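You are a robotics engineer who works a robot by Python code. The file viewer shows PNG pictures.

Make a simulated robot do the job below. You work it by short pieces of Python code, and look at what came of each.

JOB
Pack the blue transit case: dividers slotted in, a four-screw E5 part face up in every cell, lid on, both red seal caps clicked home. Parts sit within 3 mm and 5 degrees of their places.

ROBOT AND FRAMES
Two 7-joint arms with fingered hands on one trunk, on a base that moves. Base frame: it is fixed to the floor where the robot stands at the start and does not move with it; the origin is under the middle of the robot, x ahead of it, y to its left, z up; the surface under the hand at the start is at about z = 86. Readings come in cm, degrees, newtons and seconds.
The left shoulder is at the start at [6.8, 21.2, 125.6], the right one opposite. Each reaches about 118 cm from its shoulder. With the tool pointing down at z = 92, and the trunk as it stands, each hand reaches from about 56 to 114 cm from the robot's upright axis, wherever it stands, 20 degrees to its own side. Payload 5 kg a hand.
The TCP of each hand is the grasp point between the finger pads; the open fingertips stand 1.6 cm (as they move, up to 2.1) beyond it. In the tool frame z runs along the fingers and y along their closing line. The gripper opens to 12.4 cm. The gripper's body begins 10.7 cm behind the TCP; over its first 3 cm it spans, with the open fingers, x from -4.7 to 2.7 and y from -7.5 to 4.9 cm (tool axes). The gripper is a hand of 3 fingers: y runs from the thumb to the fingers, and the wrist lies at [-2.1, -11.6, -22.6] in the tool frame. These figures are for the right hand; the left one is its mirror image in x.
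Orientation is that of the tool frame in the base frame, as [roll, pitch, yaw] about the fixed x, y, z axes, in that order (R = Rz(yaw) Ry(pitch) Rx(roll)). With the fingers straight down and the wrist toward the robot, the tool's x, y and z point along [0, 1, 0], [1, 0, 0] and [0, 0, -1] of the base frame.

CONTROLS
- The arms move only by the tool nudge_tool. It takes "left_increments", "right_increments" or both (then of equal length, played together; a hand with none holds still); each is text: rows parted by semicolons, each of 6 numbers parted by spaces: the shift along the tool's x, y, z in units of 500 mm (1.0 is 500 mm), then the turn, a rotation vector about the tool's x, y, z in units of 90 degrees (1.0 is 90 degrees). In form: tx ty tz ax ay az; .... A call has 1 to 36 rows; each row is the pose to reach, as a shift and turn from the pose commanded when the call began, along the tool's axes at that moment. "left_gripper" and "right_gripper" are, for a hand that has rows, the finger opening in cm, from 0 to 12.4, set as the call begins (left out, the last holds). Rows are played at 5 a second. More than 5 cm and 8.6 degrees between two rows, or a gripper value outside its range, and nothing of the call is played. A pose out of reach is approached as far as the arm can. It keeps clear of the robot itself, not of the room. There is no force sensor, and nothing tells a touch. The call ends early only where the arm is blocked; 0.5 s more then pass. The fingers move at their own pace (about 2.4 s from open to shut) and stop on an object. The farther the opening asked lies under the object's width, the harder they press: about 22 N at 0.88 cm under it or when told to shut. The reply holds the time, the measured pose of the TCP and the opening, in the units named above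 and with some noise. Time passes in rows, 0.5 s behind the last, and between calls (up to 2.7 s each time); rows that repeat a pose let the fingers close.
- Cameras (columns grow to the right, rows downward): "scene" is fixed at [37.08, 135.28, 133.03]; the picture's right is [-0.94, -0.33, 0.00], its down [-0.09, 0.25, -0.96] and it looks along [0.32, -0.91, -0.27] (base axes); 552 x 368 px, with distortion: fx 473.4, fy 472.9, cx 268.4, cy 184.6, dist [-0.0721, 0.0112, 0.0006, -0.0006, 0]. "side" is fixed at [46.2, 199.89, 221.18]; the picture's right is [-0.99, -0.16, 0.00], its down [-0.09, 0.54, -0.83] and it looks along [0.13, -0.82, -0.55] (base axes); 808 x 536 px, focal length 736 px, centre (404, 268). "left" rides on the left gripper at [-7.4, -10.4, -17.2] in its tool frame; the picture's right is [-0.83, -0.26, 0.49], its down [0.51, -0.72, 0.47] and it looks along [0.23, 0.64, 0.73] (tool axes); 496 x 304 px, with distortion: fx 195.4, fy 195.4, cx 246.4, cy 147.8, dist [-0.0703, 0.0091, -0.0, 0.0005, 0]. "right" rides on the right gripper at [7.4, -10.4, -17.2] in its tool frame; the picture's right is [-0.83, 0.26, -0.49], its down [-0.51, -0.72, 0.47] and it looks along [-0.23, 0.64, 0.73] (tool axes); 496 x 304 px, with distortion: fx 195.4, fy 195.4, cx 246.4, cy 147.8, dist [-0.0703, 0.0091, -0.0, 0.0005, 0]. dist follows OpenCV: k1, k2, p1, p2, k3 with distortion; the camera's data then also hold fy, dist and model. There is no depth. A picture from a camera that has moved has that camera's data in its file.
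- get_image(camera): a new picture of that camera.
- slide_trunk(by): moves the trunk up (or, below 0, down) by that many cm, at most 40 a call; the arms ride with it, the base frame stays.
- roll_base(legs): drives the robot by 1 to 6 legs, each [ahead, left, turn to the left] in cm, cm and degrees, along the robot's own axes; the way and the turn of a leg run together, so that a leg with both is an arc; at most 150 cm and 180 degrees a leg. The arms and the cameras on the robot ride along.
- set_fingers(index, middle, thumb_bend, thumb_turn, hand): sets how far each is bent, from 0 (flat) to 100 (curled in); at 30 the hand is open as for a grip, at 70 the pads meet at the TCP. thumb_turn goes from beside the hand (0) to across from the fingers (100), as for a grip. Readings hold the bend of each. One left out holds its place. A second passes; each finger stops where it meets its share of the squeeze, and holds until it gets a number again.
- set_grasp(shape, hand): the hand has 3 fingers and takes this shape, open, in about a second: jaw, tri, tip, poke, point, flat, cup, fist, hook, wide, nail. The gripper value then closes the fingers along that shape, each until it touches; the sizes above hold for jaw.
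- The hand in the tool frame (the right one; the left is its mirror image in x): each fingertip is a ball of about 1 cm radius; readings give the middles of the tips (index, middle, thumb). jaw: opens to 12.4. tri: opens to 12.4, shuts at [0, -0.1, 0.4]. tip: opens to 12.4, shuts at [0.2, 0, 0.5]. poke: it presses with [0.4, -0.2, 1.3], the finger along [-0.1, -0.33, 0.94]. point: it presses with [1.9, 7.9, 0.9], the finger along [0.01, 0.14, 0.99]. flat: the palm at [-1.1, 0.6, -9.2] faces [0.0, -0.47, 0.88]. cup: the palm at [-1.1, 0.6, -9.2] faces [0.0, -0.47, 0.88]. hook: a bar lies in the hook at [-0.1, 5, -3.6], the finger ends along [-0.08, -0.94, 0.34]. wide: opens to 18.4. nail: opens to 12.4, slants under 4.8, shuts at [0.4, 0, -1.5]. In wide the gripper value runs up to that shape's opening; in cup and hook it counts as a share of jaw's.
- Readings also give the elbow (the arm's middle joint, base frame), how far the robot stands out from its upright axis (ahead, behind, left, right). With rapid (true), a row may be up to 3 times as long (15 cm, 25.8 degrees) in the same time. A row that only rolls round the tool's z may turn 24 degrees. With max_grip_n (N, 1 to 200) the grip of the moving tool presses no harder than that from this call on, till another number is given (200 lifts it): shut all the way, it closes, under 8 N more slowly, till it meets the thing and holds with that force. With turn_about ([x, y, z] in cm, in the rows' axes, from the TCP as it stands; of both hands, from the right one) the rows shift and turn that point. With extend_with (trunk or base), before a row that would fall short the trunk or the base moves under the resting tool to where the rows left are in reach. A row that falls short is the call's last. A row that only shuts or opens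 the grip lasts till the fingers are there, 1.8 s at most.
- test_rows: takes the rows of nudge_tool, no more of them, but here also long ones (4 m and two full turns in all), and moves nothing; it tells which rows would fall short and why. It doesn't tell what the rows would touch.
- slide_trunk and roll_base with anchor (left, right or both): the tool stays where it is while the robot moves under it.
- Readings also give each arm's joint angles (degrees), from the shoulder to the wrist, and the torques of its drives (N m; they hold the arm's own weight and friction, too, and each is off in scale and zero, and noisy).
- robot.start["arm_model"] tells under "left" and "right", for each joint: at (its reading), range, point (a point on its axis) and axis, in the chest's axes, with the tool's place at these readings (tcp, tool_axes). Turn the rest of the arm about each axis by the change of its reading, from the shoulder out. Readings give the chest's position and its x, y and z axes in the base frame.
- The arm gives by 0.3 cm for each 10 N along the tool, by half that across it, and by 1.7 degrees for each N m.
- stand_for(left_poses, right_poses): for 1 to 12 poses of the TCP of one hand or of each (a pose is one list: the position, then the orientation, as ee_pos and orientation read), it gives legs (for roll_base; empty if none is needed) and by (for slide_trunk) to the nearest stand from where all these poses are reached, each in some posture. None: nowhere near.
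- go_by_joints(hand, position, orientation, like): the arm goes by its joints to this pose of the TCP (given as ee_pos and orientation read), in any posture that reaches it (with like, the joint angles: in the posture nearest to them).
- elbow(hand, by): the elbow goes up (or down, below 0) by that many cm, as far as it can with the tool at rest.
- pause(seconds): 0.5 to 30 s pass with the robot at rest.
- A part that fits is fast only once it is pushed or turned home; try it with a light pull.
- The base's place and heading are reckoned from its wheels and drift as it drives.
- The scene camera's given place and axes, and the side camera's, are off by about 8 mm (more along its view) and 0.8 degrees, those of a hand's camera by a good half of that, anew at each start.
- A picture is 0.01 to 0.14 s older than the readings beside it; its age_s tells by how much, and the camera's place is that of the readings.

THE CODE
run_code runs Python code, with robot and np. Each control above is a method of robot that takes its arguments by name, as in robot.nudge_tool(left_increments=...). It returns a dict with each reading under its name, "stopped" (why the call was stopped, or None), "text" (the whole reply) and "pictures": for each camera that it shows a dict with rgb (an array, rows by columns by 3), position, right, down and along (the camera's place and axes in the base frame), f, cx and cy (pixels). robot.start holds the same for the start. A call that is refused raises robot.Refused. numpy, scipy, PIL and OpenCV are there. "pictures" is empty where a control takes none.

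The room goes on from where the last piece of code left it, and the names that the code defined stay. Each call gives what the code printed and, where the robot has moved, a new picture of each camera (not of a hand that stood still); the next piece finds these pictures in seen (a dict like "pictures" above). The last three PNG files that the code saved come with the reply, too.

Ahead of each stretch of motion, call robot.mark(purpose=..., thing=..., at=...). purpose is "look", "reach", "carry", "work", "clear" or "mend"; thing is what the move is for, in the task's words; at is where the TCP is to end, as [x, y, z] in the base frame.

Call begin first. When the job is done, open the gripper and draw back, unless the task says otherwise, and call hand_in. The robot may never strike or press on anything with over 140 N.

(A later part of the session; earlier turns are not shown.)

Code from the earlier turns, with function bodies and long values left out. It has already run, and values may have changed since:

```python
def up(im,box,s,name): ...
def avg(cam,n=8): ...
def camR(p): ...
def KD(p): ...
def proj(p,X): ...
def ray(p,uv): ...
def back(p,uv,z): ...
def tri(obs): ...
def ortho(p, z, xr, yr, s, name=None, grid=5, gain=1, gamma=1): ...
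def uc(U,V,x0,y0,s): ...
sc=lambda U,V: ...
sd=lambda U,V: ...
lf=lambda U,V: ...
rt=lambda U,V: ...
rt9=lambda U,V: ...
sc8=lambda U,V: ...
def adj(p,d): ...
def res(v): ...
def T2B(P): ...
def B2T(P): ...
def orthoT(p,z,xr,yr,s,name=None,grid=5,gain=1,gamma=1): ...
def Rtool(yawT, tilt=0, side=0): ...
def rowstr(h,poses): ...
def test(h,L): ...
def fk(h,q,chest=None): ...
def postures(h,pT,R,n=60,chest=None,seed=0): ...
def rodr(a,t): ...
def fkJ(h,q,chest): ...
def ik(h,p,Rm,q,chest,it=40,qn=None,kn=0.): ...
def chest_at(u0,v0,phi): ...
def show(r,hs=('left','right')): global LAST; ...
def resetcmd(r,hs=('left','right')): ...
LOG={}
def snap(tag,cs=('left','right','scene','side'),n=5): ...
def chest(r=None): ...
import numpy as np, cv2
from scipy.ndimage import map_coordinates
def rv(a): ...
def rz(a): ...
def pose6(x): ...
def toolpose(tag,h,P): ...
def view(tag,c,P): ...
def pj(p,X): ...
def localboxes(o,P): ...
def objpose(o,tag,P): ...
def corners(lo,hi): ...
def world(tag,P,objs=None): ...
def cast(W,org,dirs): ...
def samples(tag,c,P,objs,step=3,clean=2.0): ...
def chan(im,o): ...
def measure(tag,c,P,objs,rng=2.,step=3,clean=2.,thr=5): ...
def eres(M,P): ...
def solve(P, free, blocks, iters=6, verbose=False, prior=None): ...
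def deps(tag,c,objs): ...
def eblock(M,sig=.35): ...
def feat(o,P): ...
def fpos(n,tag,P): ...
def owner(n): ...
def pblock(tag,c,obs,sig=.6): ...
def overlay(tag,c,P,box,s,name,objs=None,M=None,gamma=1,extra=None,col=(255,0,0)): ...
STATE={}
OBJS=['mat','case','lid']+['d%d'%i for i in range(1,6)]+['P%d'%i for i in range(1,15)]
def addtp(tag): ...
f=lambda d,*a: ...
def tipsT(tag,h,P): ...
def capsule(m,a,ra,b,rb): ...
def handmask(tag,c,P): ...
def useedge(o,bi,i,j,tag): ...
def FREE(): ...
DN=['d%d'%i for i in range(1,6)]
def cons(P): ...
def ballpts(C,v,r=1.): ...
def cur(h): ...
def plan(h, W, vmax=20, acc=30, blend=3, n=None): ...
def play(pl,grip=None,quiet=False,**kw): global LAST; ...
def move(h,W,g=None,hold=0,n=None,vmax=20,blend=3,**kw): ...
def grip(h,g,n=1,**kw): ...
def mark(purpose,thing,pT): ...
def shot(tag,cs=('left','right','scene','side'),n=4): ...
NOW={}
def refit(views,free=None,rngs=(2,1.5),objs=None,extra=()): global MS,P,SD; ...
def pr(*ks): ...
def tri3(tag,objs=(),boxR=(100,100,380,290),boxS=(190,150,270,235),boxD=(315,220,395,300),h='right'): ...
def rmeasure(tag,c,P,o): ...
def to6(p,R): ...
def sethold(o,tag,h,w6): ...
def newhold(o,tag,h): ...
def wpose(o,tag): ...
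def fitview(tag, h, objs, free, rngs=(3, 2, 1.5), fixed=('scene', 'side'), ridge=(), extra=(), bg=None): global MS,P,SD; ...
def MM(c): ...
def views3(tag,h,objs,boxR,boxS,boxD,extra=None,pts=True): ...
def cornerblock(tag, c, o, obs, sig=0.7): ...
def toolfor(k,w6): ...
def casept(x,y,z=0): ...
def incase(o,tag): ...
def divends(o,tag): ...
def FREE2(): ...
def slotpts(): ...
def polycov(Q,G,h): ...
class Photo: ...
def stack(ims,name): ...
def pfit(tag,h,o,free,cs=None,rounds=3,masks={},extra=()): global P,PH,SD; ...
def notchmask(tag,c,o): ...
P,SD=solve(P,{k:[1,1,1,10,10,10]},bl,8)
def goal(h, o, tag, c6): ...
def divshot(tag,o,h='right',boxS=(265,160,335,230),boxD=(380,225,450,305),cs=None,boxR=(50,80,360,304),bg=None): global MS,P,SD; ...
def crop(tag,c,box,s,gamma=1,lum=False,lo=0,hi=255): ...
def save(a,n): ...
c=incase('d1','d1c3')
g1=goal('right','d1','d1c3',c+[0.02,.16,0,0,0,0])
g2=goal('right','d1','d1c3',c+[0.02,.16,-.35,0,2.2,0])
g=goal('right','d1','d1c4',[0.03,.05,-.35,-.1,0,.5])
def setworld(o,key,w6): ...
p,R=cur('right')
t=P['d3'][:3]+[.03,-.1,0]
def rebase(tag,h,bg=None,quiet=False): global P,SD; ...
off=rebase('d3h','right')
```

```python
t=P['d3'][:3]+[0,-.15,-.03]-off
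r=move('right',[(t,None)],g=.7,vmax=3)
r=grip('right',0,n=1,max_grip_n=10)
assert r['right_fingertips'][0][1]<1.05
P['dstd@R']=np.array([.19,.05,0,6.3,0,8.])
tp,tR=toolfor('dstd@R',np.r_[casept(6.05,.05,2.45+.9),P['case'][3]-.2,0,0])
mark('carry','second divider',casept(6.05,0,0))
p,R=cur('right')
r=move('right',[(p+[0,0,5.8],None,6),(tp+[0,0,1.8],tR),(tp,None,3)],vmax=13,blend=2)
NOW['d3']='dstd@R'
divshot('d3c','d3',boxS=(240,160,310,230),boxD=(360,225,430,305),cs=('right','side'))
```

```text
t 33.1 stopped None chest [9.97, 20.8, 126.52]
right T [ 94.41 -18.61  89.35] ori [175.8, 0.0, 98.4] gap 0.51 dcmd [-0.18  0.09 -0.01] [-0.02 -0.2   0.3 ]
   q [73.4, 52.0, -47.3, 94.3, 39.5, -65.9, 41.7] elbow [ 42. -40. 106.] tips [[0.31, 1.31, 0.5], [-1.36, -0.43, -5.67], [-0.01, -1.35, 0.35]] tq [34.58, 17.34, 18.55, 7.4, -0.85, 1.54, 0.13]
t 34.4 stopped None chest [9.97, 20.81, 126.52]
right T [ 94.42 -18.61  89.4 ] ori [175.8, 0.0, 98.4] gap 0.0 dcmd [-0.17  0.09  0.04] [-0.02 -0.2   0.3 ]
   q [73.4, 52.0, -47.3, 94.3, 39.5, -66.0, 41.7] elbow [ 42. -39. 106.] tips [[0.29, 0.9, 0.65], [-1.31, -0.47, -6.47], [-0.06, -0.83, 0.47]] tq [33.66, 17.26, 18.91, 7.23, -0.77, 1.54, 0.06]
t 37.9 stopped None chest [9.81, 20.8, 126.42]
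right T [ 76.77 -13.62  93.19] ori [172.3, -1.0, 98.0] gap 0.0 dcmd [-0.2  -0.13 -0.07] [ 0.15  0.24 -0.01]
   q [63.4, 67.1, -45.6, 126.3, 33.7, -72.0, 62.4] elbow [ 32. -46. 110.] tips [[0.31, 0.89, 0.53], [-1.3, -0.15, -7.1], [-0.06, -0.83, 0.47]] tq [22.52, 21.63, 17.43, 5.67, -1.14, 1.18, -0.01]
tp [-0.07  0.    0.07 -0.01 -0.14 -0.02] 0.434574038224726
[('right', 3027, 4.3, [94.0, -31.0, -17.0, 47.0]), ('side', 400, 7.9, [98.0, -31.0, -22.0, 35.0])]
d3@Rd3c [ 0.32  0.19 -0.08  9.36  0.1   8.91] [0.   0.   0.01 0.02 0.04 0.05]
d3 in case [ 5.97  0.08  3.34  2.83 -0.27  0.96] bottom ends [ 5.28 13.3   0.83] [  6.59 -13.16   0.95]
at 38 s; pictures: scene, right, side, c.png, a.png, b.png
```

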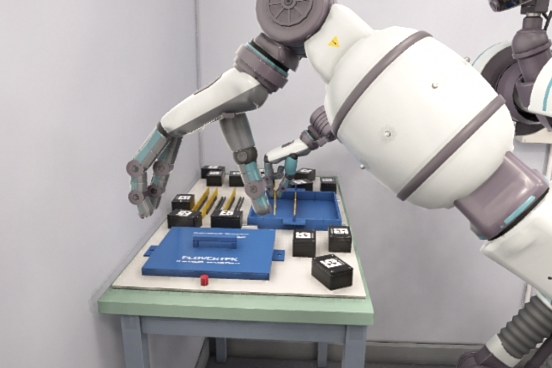

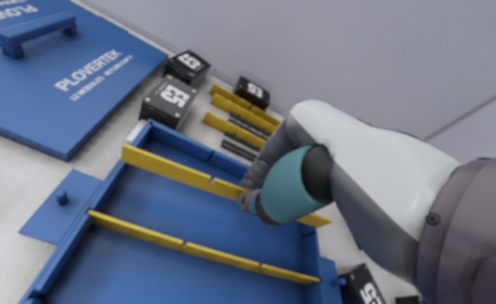

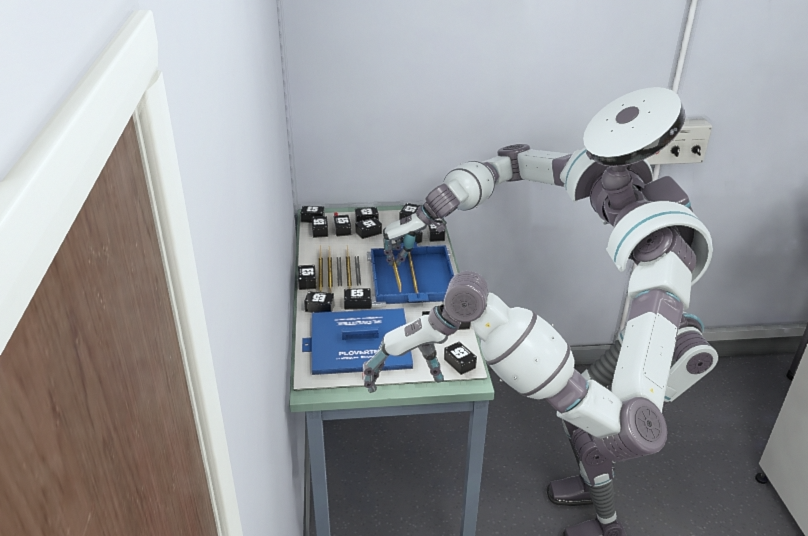

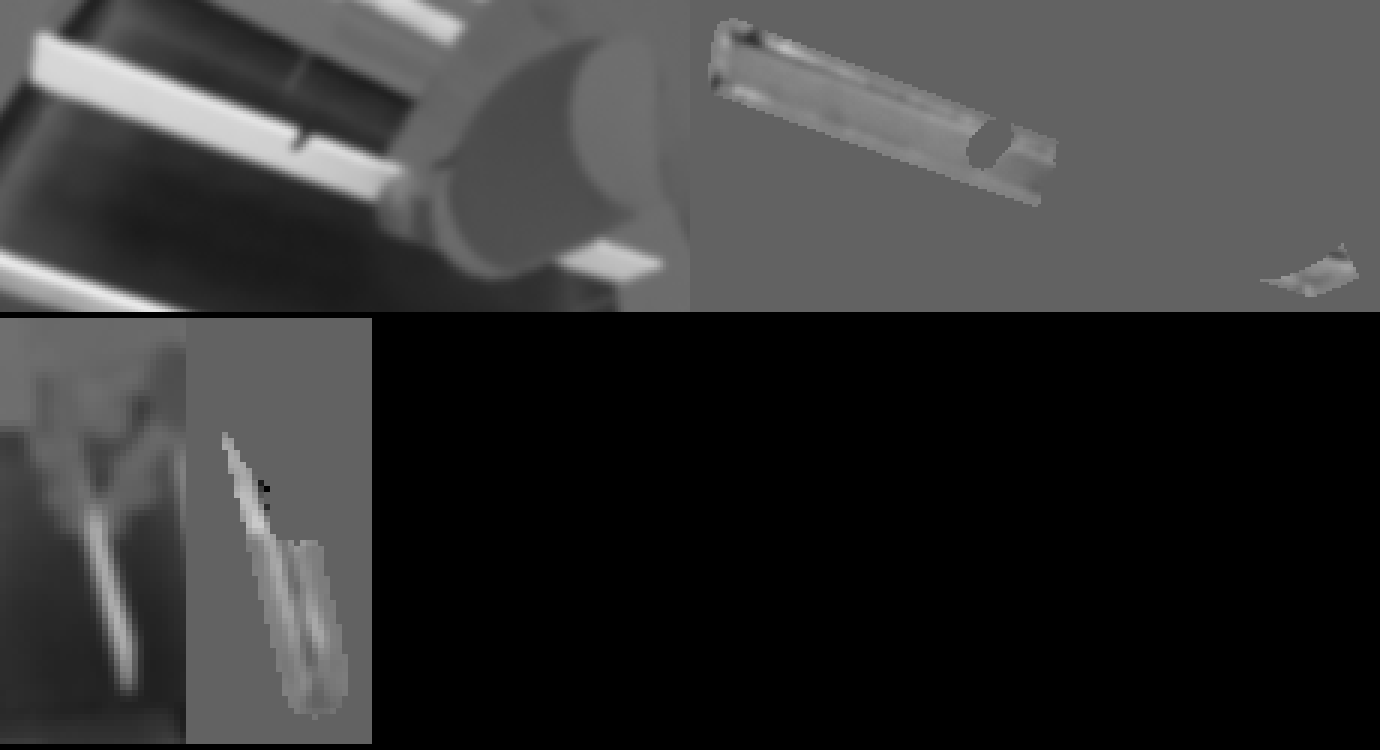

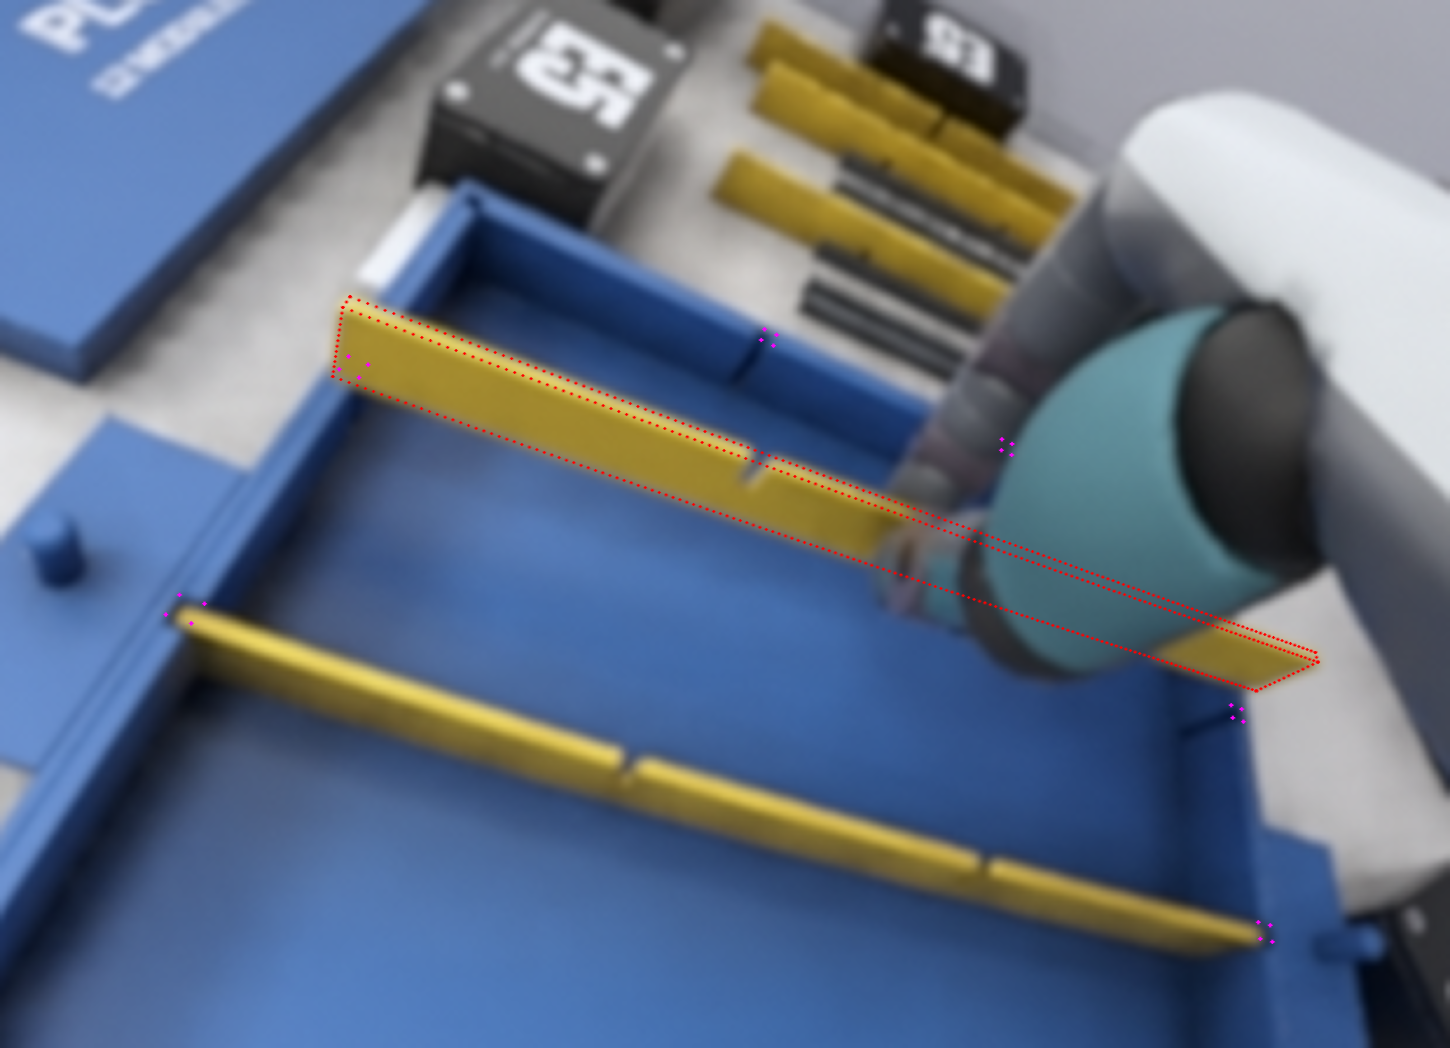

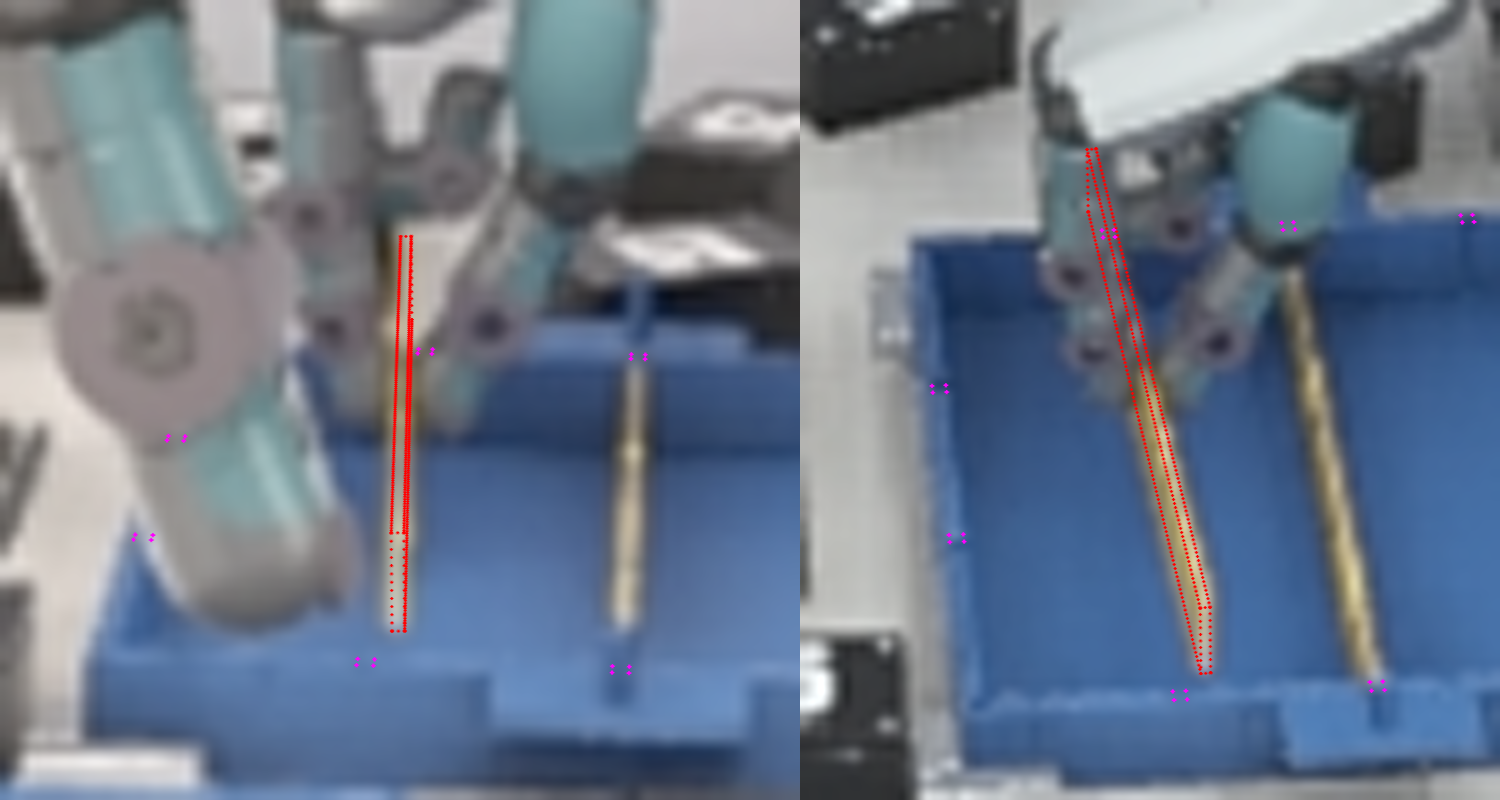

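```python
g=goal('right','d3','d3c',[6.03,0.06,2.45+.3,-.25,0,0])
r=move('right',[g],vmax=3)
divshot('d3c2','d3',boxS=(240,160,310,230),boxD=(360,225,430,305),cs=('right','side'))
def lumline(tag,o,c='scene'):
    # ridge of the bright top edge in luminance: offsets (cm along +u) from the model, at points along the plate
    v=view(tag,c,P); p,R=objpose(o,tag,P); Y=v['f32']@np.array([.299,.587,.114],np.float32); out=[]
    for y in(11,8,5,2,-6,-9,-11,-12):
        X=p+R@[0,y,-.2]; s=np.arange(-.8,.81,.02); q=pj(v,X+s[:,None]*R[:,0]); pr_=cv2.GaussianBlur(map_coordinates(Y,[q[:,1],q[:,0]],order=3)[None].astype(np.float32),(0,0),5)[0]
        i=pr_[15:-15].argmax()+15; out.append((y,float(s[i].round(2))))
    print(c,out)
lumline('d3c2','d3'); lumline('d3c2','d1'); lumline('d1c3','d1'); lumline('d1c4','d1')
```

```text
t 39.0 stopped None chest [9.83, 20.81, 126.42]
right T [ 76.99 -13.67  92.57] ori [171.1, -1.3, 95.1] gap 0.0 dcmd [-0.03 -0.19 -0.1 ] [-0.01 -0.05  0.15]
   q [62.3, 66.2, -45.7, 126.6, 30.4, -73.6, 65.9] elbow [ 32. -46. 110.] tips [[0.31, 0.89, 0.53], [-1.3, -0.15, -7.1], [-0.06, -0.83, 0.47]] tq [23.19, 22.01, 17.82, 6.93, -1.33, 1.19, 0.02]
tp [-0.07  0.07  0.05  0.04 -0.06 -0.05] 0.42016901959200714
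[('right', 3040, 4.9, [89.0, -37.0, -1.0, 50.0]), ('side', 364, 7.2, [129.0, 3.0, -21.0, 15.0])]
d3@Rd3c2 [ 0.3   0.19 -0.06  9.38  0.18  8.89] [0.   0.   0.01 0.02 0.04 0.05]
d3 in case [ 6.1   0.08  2.72 -0.16  0.04 -0.12] bottom ends [ 6.14 13.33  0.28] [  6.06 -13.17   0.26]
scene [(11, -0.08), (8, -0.02), (5, -0.04), (2, 0.06), (-6, 0.26), (-9, -0.44), (-11, -0.44), (-12, -0.5)]
scene [(11, 0.5), (8, 0.0), (5, 0.02), (2, 0.02), (-6, 0.0), (-9, 0.02), (-11, 0.04), (-12, 0.06)]
scene [(11, 0.02), (8, -0.02), (5, 0.0), (2, -0.02), (-6, 0.08), (-9, 0.14), (-11, 0.08), (-12, 0.06)]
scene [(11, -0.06), (8, -0.02), (5, 0.0), (2, 0.02), (-6, 0.08), (-9, 0.12), (-11, 0.18), (-12, 0.2)]
at 39 s; pictures: scene, right, side, c.png, a.png, b.png
```

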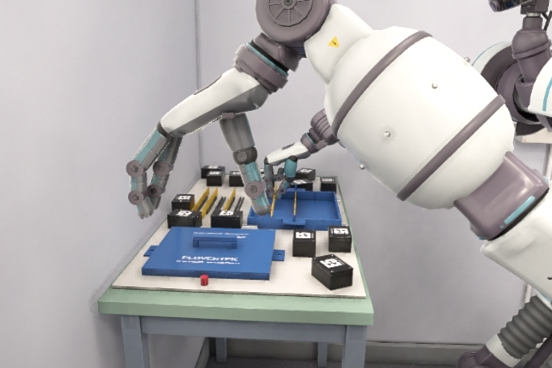

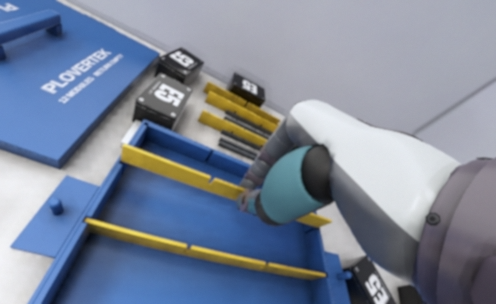

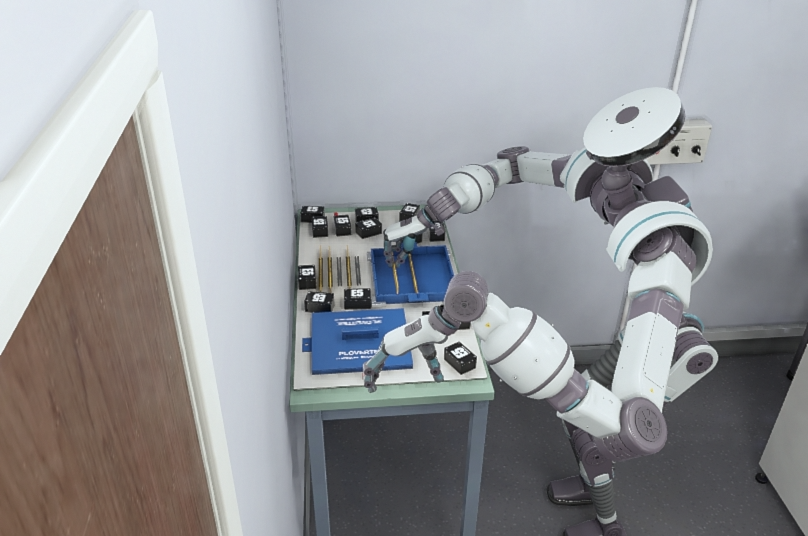

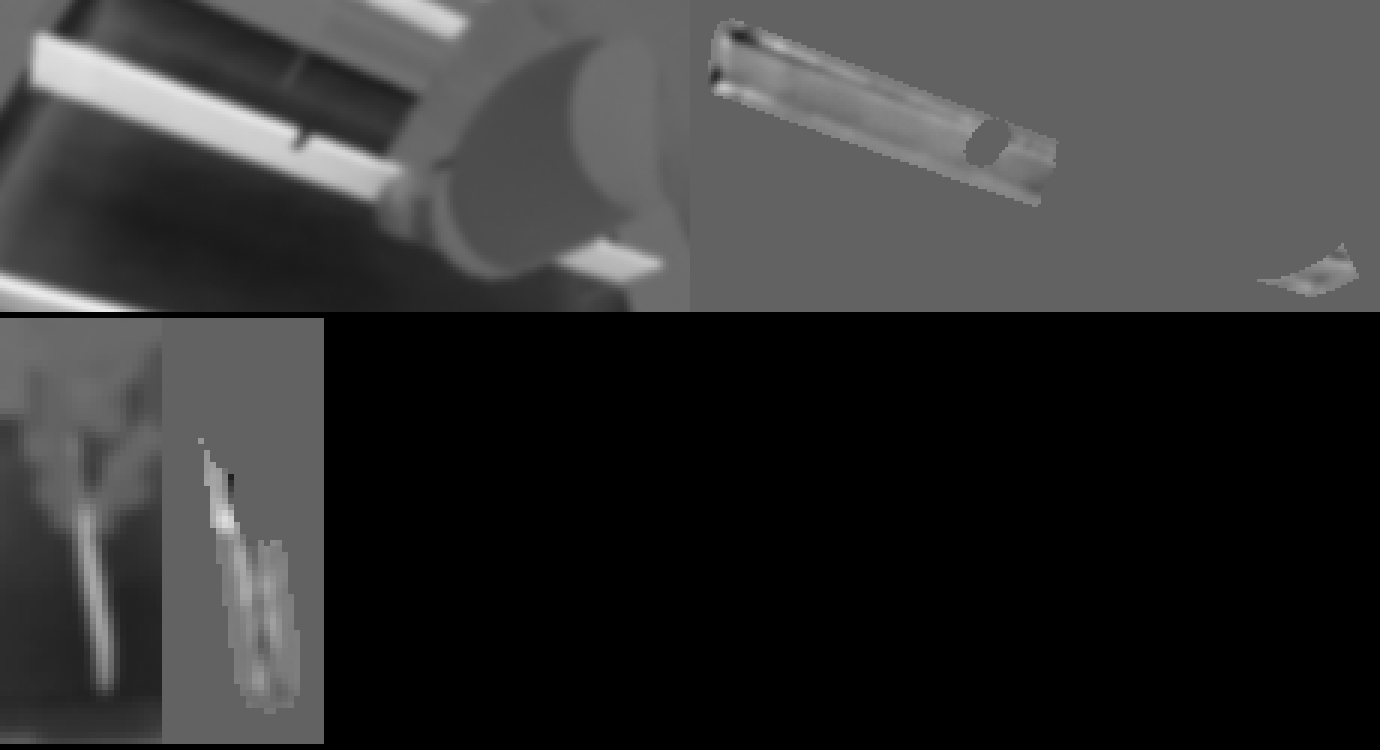

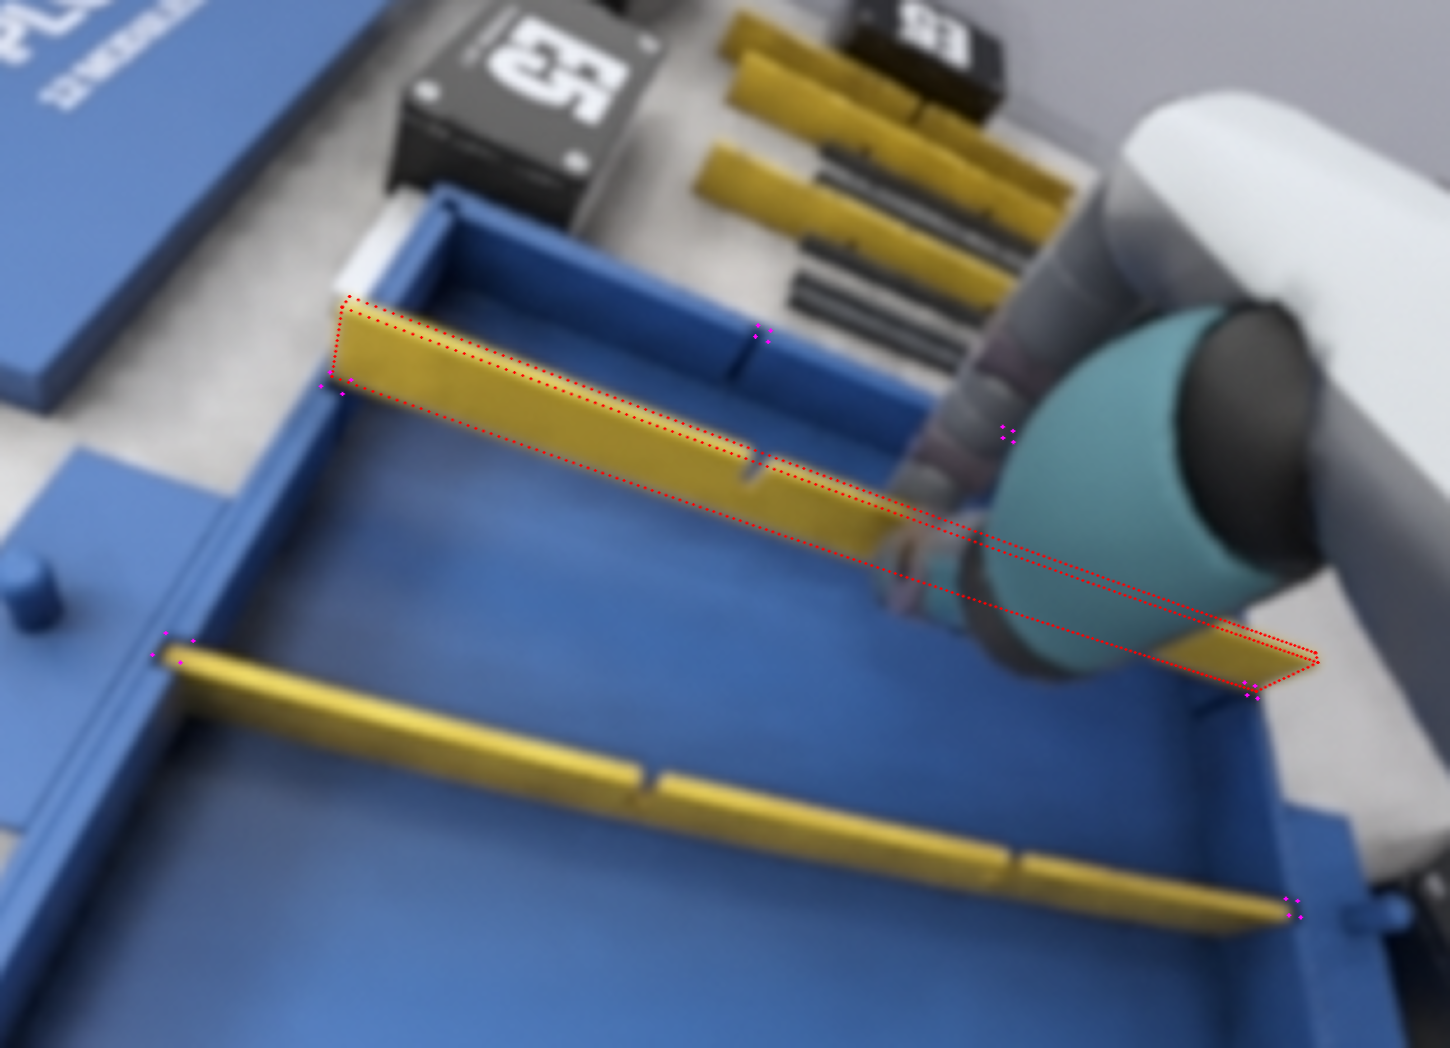

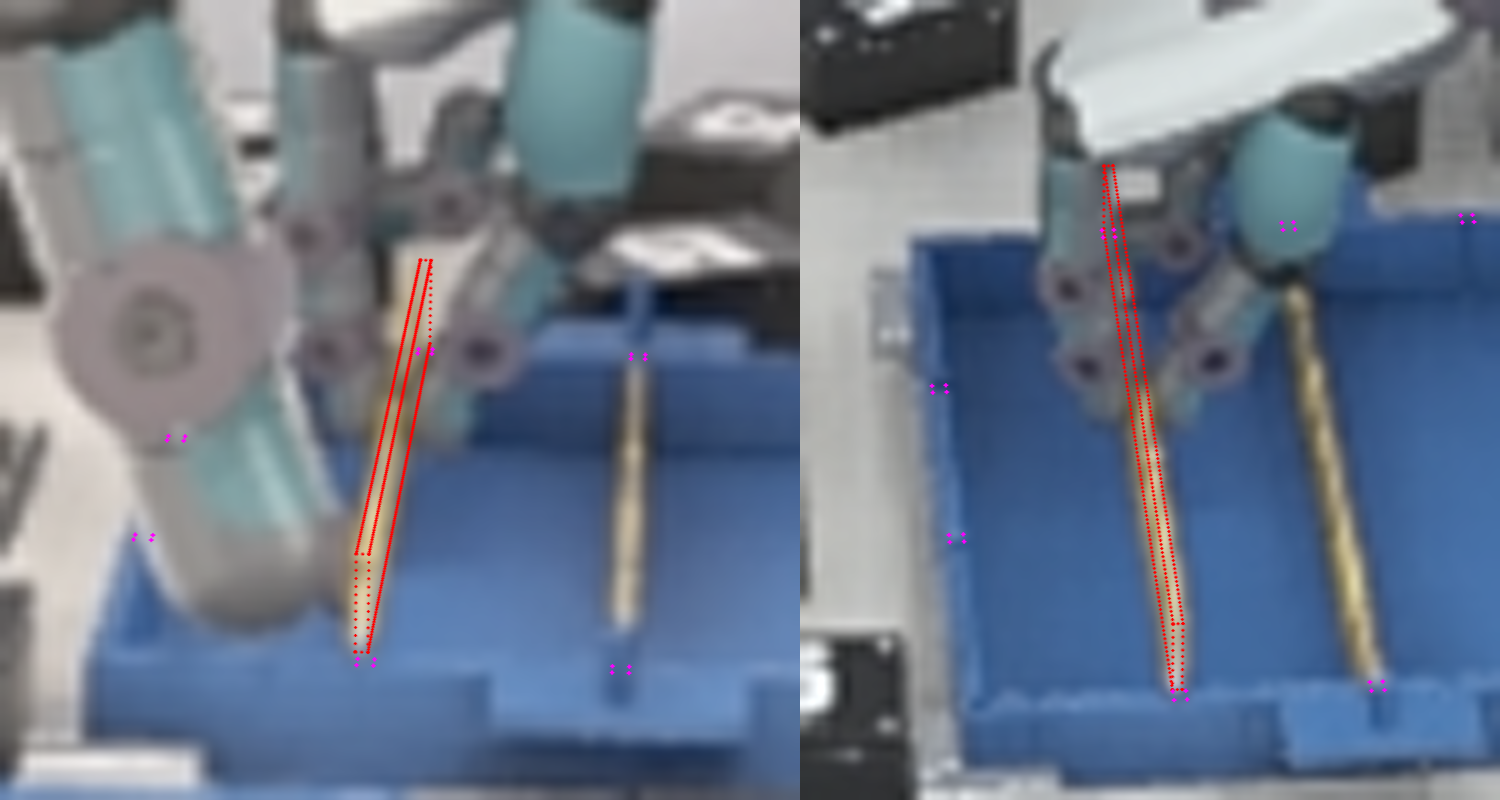

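```python
def groove(tag,c,wall,pos,zs=(-.5,-2.2),dd=0.):
    # dark line on the inner wall; wall in 'u+','u-','v+','v-'; returns position along the wall
    a,b,w=P['casedim'][:3]; v=view(tag,c,P); Y=v['f32'][...,2]; s=np.arange(-1,1.01,.02); sg=1 if wall[1]=='+' else -1; mk=handmask(tag,c,P); pr_=[]
    pc,Rc=pose6(P['case'])
    for z in np.linspace(*zs,8):
        L_=np.c_[np.full_like(s,sg*(a-w+dd)),pos+s,np.full_like(s,z)] if wall[0]=='u' else np.c_[pos+s,np.full_like(s,sg*(b-w+dd)),np.full_like(s,z)]
        q=pj(v,L_@Rc.T+pc)
        if q.min()<1 or (q.max(0)>np.array(Y.shape[::-1])-2).any() or mk[q[:,1].astype(int),q[:,0].astype(int)].any(): return None
        pr_.append(map_coordinates(Y,[q[:,1],q[:,0]],order=3))
    y=np.mean(pr_,0); y=np.linspace(y[:15].mean(),y[-15:].mean(),len(y))-y
    if y.max()<6: return None
    y2=np.maximum(y-.3*y.max(),0); return round(float(pos+(y2@s)/y2.sum()),2),round(float((y>y.max()/2).sum()*.02),2)
for tag in('start','w1','d1h','d1h3','d1c','d1c2','d1c5','d3c2'):
    if 'tp:%s:right'%tag not in P: continue
    print(tag,'u+',[groove(tag,'right','u+',x) for x in(4.3,-4.3)],'v-',[groove(tag,'right','v-',x) for x in(-6.05,0,6.05)],'v+ top',[groove(tag,'right','v+',x,(0,0),.2) for x in(-6.05,0,6.05)],'u+ top',[groove(tag,'right','u+',x,(0,0),.2) for x in(4.3,-4.3)],'u- top',[groove(tag,'right','u-',x,(0,0),.2) for x in(4.3,-4.3)])
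print('scene',[groove('start','scene','v-',x) for x in(-6.05,0,6.05)],'side',[groove('stand','side','v-',x) for x in(-6.05,0,6.05)])
```

```text
start u+ [(4.53, 0.64), (-4.26, 0.62)] v- [(-5.65, 0.64), (0.5, 0.58), None] v+ top [None, (0.02, 0.62), (6.15, 0.66)] u+ top [(4.46, 0.62), (-4.38, 0.74)] u- top [(4.46, 0.56), (-4.31, 0.52)]
w1 u+ [(4.5, 0.62), (-4.34, 0.66)] v- [(-6.02, 0.52), (0.05, 0.66), (6.25, 0.82)] v+ top [(-6.13, 0.48), (-0.01, 0.52), (6.09, 0.58)] u+ top [(4.39, 0.66), (-4.37, 0.64)] u- top [(4.38, 0.48), (-4.41, 0.52)]
d1h u+ [(4.38, 0.42), (-4.45, 0.44)] v- [None, None, None] v+ top [None, None, None] u+ top [(4.41, 0.46), (-4.34, 0.42)] u- top [None, None]
d1h3 u+ [(4.35, 0.4), (-4.44, 0.42)] v- [None, None, None] v+ top [None, None, None] u+ top [(4.38, 0.46), (-4.38, 0.46)] u- top [None, None]
d1c u+ [(4.42, 0.5), (-4.44, 0.62)] v- [(-6.14, 0.44), None, None] v+ top [(-6.12, 0.48), (-0.02, 0.46), (6.07, 0.48)] u+ top [(4.44, 0.52), (-4.34, 0.58)] u- top [None, None]
d1c2 u+ [(4.46, 0.48), None] v- [(-6.12, 0.4), (-0.03, 0.42), None] v+ top [(-6.1, 0.44), (0.14, 0.48), (6.1, 0.54)] u+ top [(4.48, 0.5), None] u- top [None, None]
d1c5 u+ [(4.45, 0.46), None] v- [(-6.14, 0.44), (0.06, 0.84), None] v+ top [(-6.12, 0.46), (0.02, 0.54), (6.08, 0.52)] u+ top [(4.45, 0.56), None] u- top [None, None]
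d3c2 u+ [(4.41, 0.44), None] v- [None, (-0.09, 0.64), None] v+ top [None, (-0.09, 0.56), (6.17, 0.72)] u+ top [(4.44, 0.5), None] u- top [None, None]
scene [(-6.2, 0.64), (-0.1, 0.66), (6.08, 0.68)] side [(-6.08, 0.56), (0.09, 0.52), (6.11, 0.52)]
at 39 s; pictures: none, as the robot has not moved
```

```python
P['casedim'][7:9]=[6.11,8.78]
c=incase('d3','d3c2')
g2=goal('right','d3','d3c2',[6.07,.06,2.45-.7,-.3,0,c[5]])
r=move('right',[g2],vmax=1.5)
divshot('d3c3','d3',boxS=(240,160,310,230),boxD=(360,225,430,305),cs=('right','side'))
```

```text
t 40.2 stopped None chest [9.81, 20.8, 126.42]
right T [ 76.97 -13.41  91.6 ] ori [171.1, -1.3, 95.1] gap 0.0 dcmd [-0.03  0.1  -0.09] [ 0.03 -0.05  0.28]
   q [61.5, 66.0, -46.0, 126.4, 29.3, -73.0, 66.3] elbow [ 32. -46. 109.] tips [[0.26, 0.87, 0.55], [-1.3, -0.15, -7.1], [-0.03, -0.92, 0.33]] tq [22.86, 22.13, 17.14, 5.95, -1.32, 1.11, 0.1]
tp [-0.13 -0.07  0.08 -0.02 -0.08 -0.11] 0.40101572624431026
[('right', 3046, 6.1, [84.0, -40.0, -20.0, 58.0]), ('side', 369, 8.5, [126.0, 38.0, -44.0, 37.0])]
d3@Rd3c3 [ 0.29  0.19 -0.05  9.22 -0.11  9.24] [0.   0.01 0.01 0.03 0.05 0.05]
d3 in case [ 6.02  0.15  1.78 -0.37 -0.27  0.17] bottom ends [ 6.1  13.39 -0.73] [  5.93 -13.11  -0.61]
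at 40 s; pictures: scene, right, side, c.png, a.png, b.png
```

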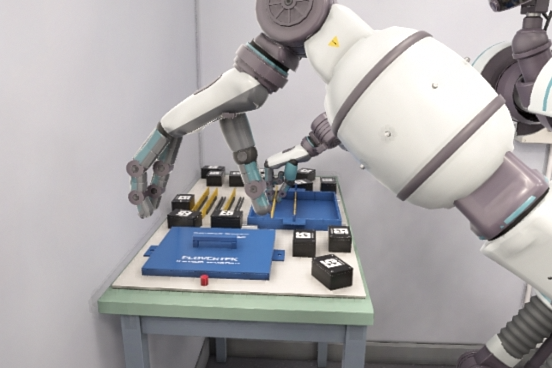

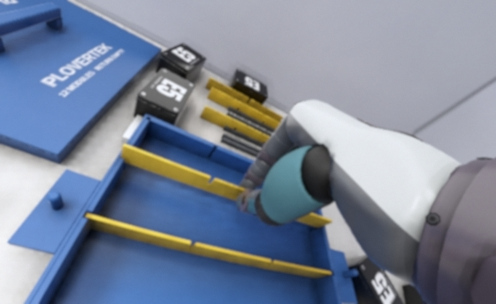

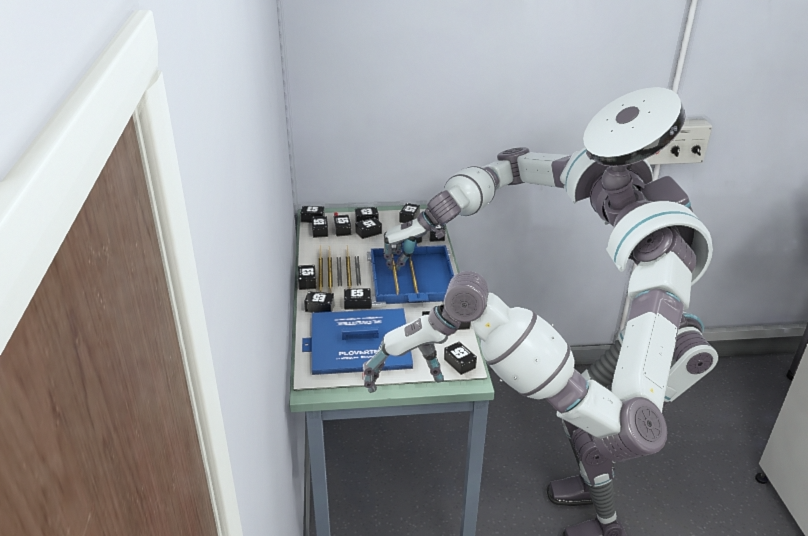

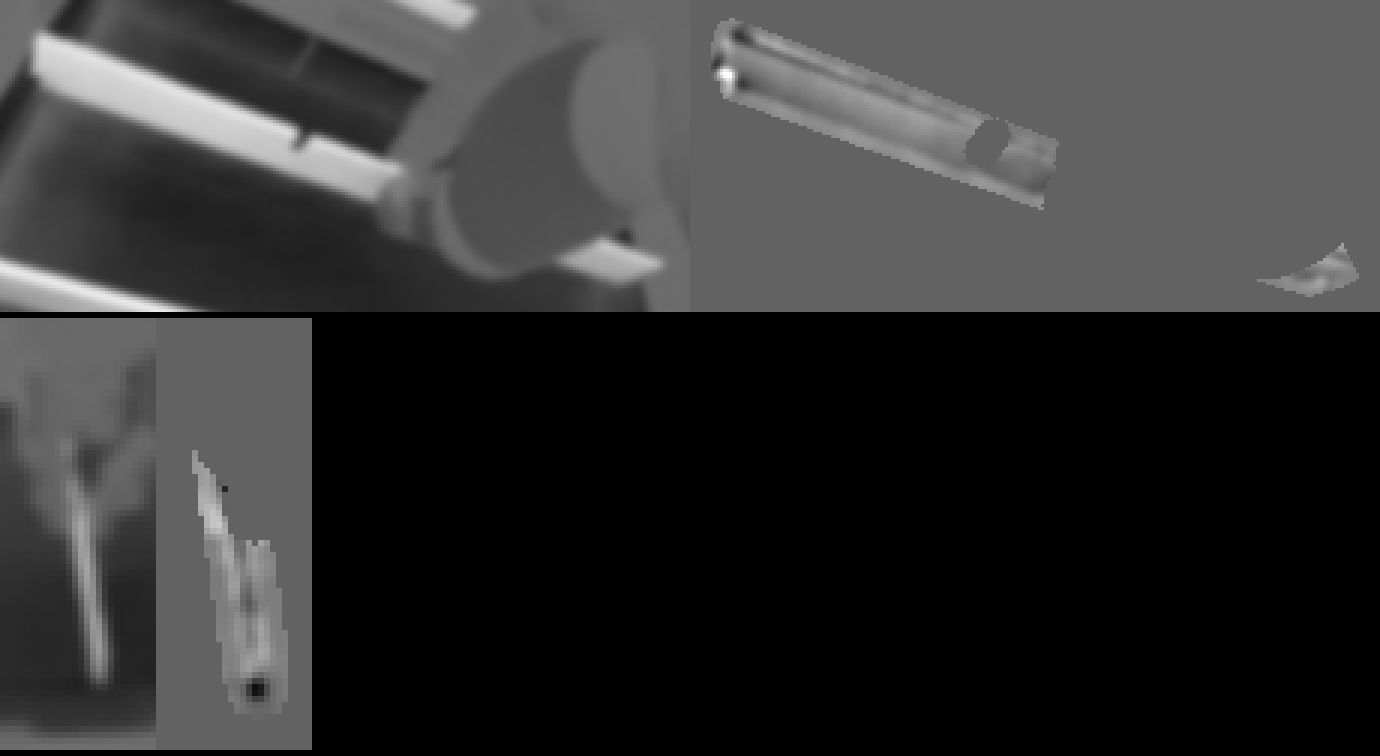

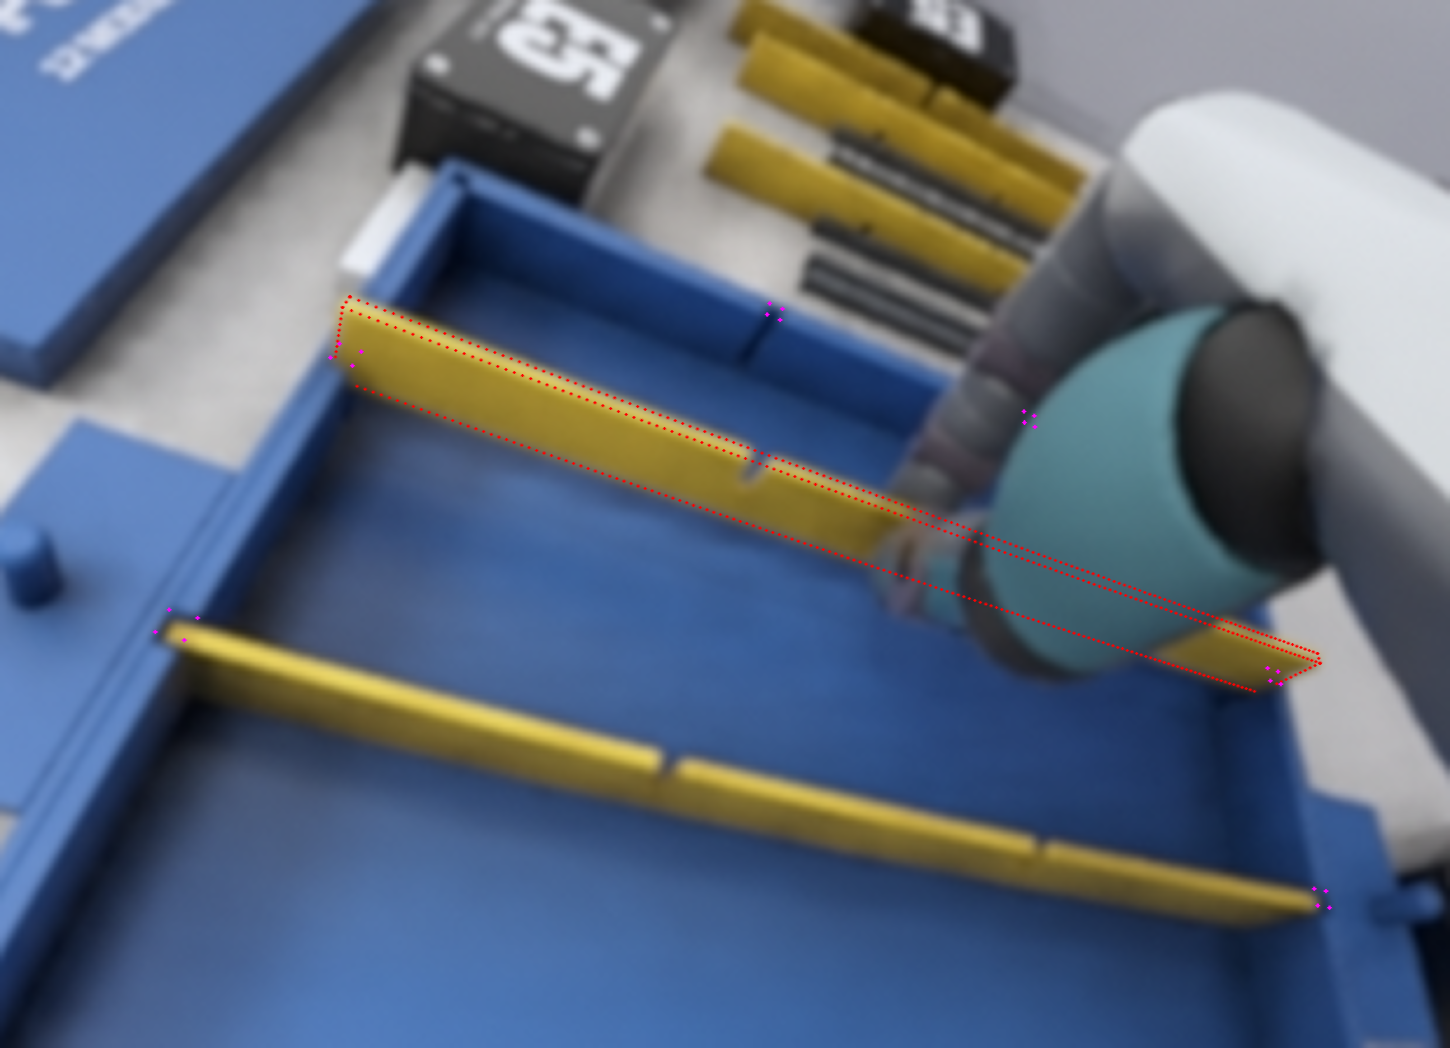

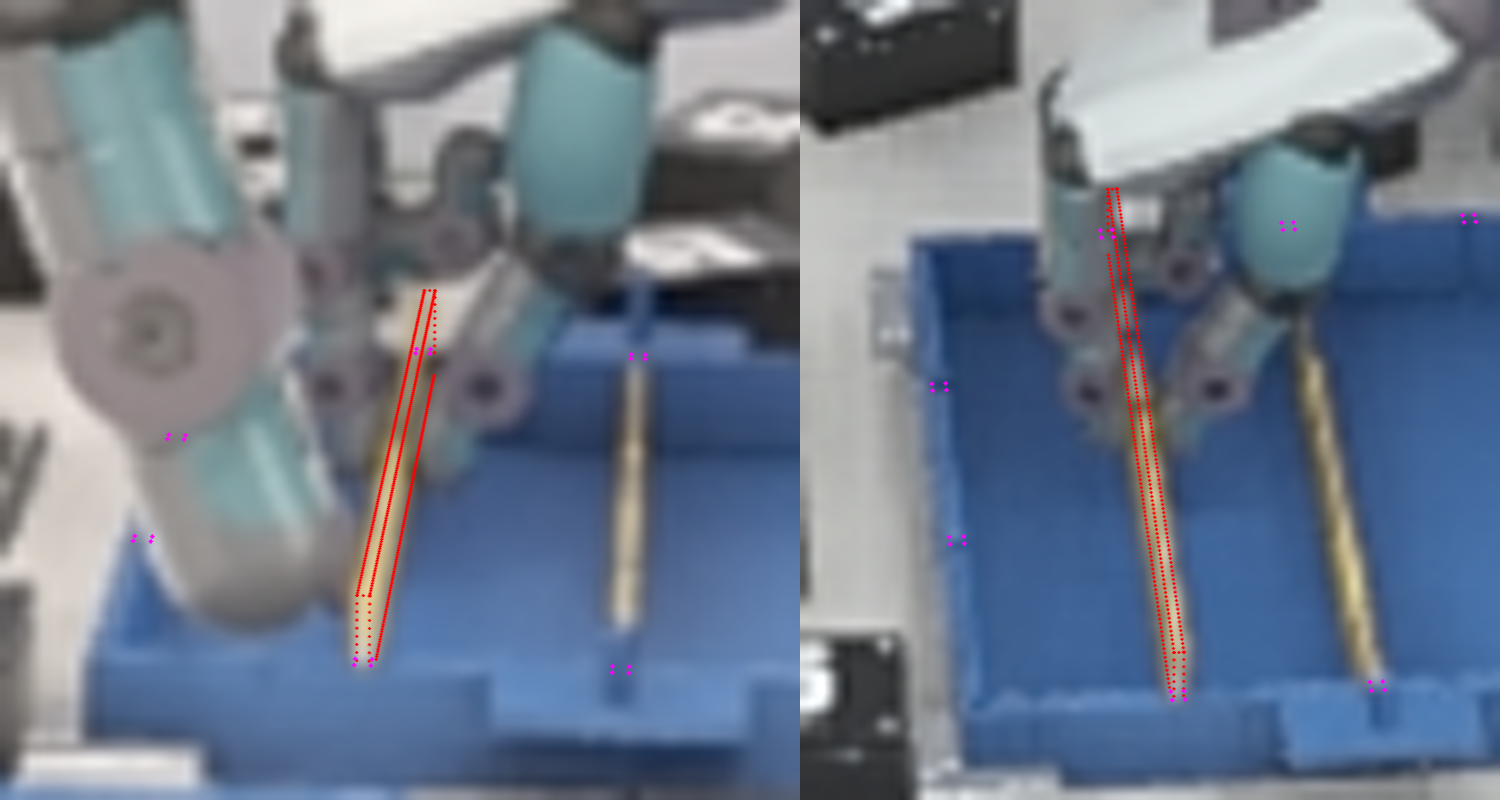

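```python
g=goal('right','d3','d3c3',[6.07,.06,-.35,-.3,0,0])
r=move('right',[g],vmax=2.5,quiet=True)
setworld('d3','d3in',np.r_[casept(6.11,0,-.35),P['case'][3],0,0])
mark('clear','second divider',cur('right')[0]+[0,0,4])
r=grip('right',.9,n=1)
pr('P6')
p,R=cur('right'); t=P['d5'][:3]+[0,-.9,0]
mark('reach','third divider',t)
r=move('right',[(p+[0,0,4.5],None,8),(t+[0,0,5.5],Rtool(-8,-4)),(t+[0,0,1.9],None,6)],blend=3)
shot('d5h'); off=rebase('d5h','right'); print(tipsT('d5h','right',P))
tri3('d5h',objs=['d5','P6'],boxR=(60,80,380,304),boxS=(160,150,240,235),boxD=(290,220,370,300))
```

```text
t 43.0 stopped None chest [9.81, 20.8, 126.42]
right T [ 77.   -13.66  89.51] ori [171.1, -1.3, 94.9] gap 0.71 dcmd [-0.05 -0.06 -0.05] [-0.23  0.12  0.01]
   q [59.7, 65.5, -46.5, 125.3, 27.1, -71.4, 66.9] elbow [ 32. -46. 108.] tips [[0.3, 1.41, 0.6], [-1.35, -0.37, -6.14], [0.0, -1.47, 0.47]] tq [23.03, 21.4, 17.62, 7.79, -1.25, 1.13, 0.01]
P6 [104.89 -13.72  90.81   0.89   0.     0.  ] None
t 46.2 stopped None chest [9.84, 20.95, 126.47]
right T [100.88 -19.33  91.21] ori [176.0, -0.3, 96.6] gap 0.68 dcmd [ 0.22  0.08 -0.1 ] [ 0.3  -0.04 -0.1 ]
   q [79.7, 46.2, -48.2, 83.1, 40.5, -65.9, 37.3] elbow [ 47. -36. 107.] tips [[0.29, 1.45, 0.62], [-1.33, -0.46, -5.61], [0.0, -1.47, 0.47]] tq [38.16, 14.93, 18.45, 7.89, -0.86, 1.66, 0.11]
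tp [ 0.03  0.02 -0.03 -0.12  0.19 -0.04] rms 0.52 tool [100.86 -19.28  91.17] off cmd [ 0.2   0.13 -0.14]
[[102.37 -19.2   90.65]
 [ 99.84 -20.49  96.74]
 [ 99.43 -19.07  90.61]]
at 46 s; pictures: scene, right, side, a.png, b.png
```

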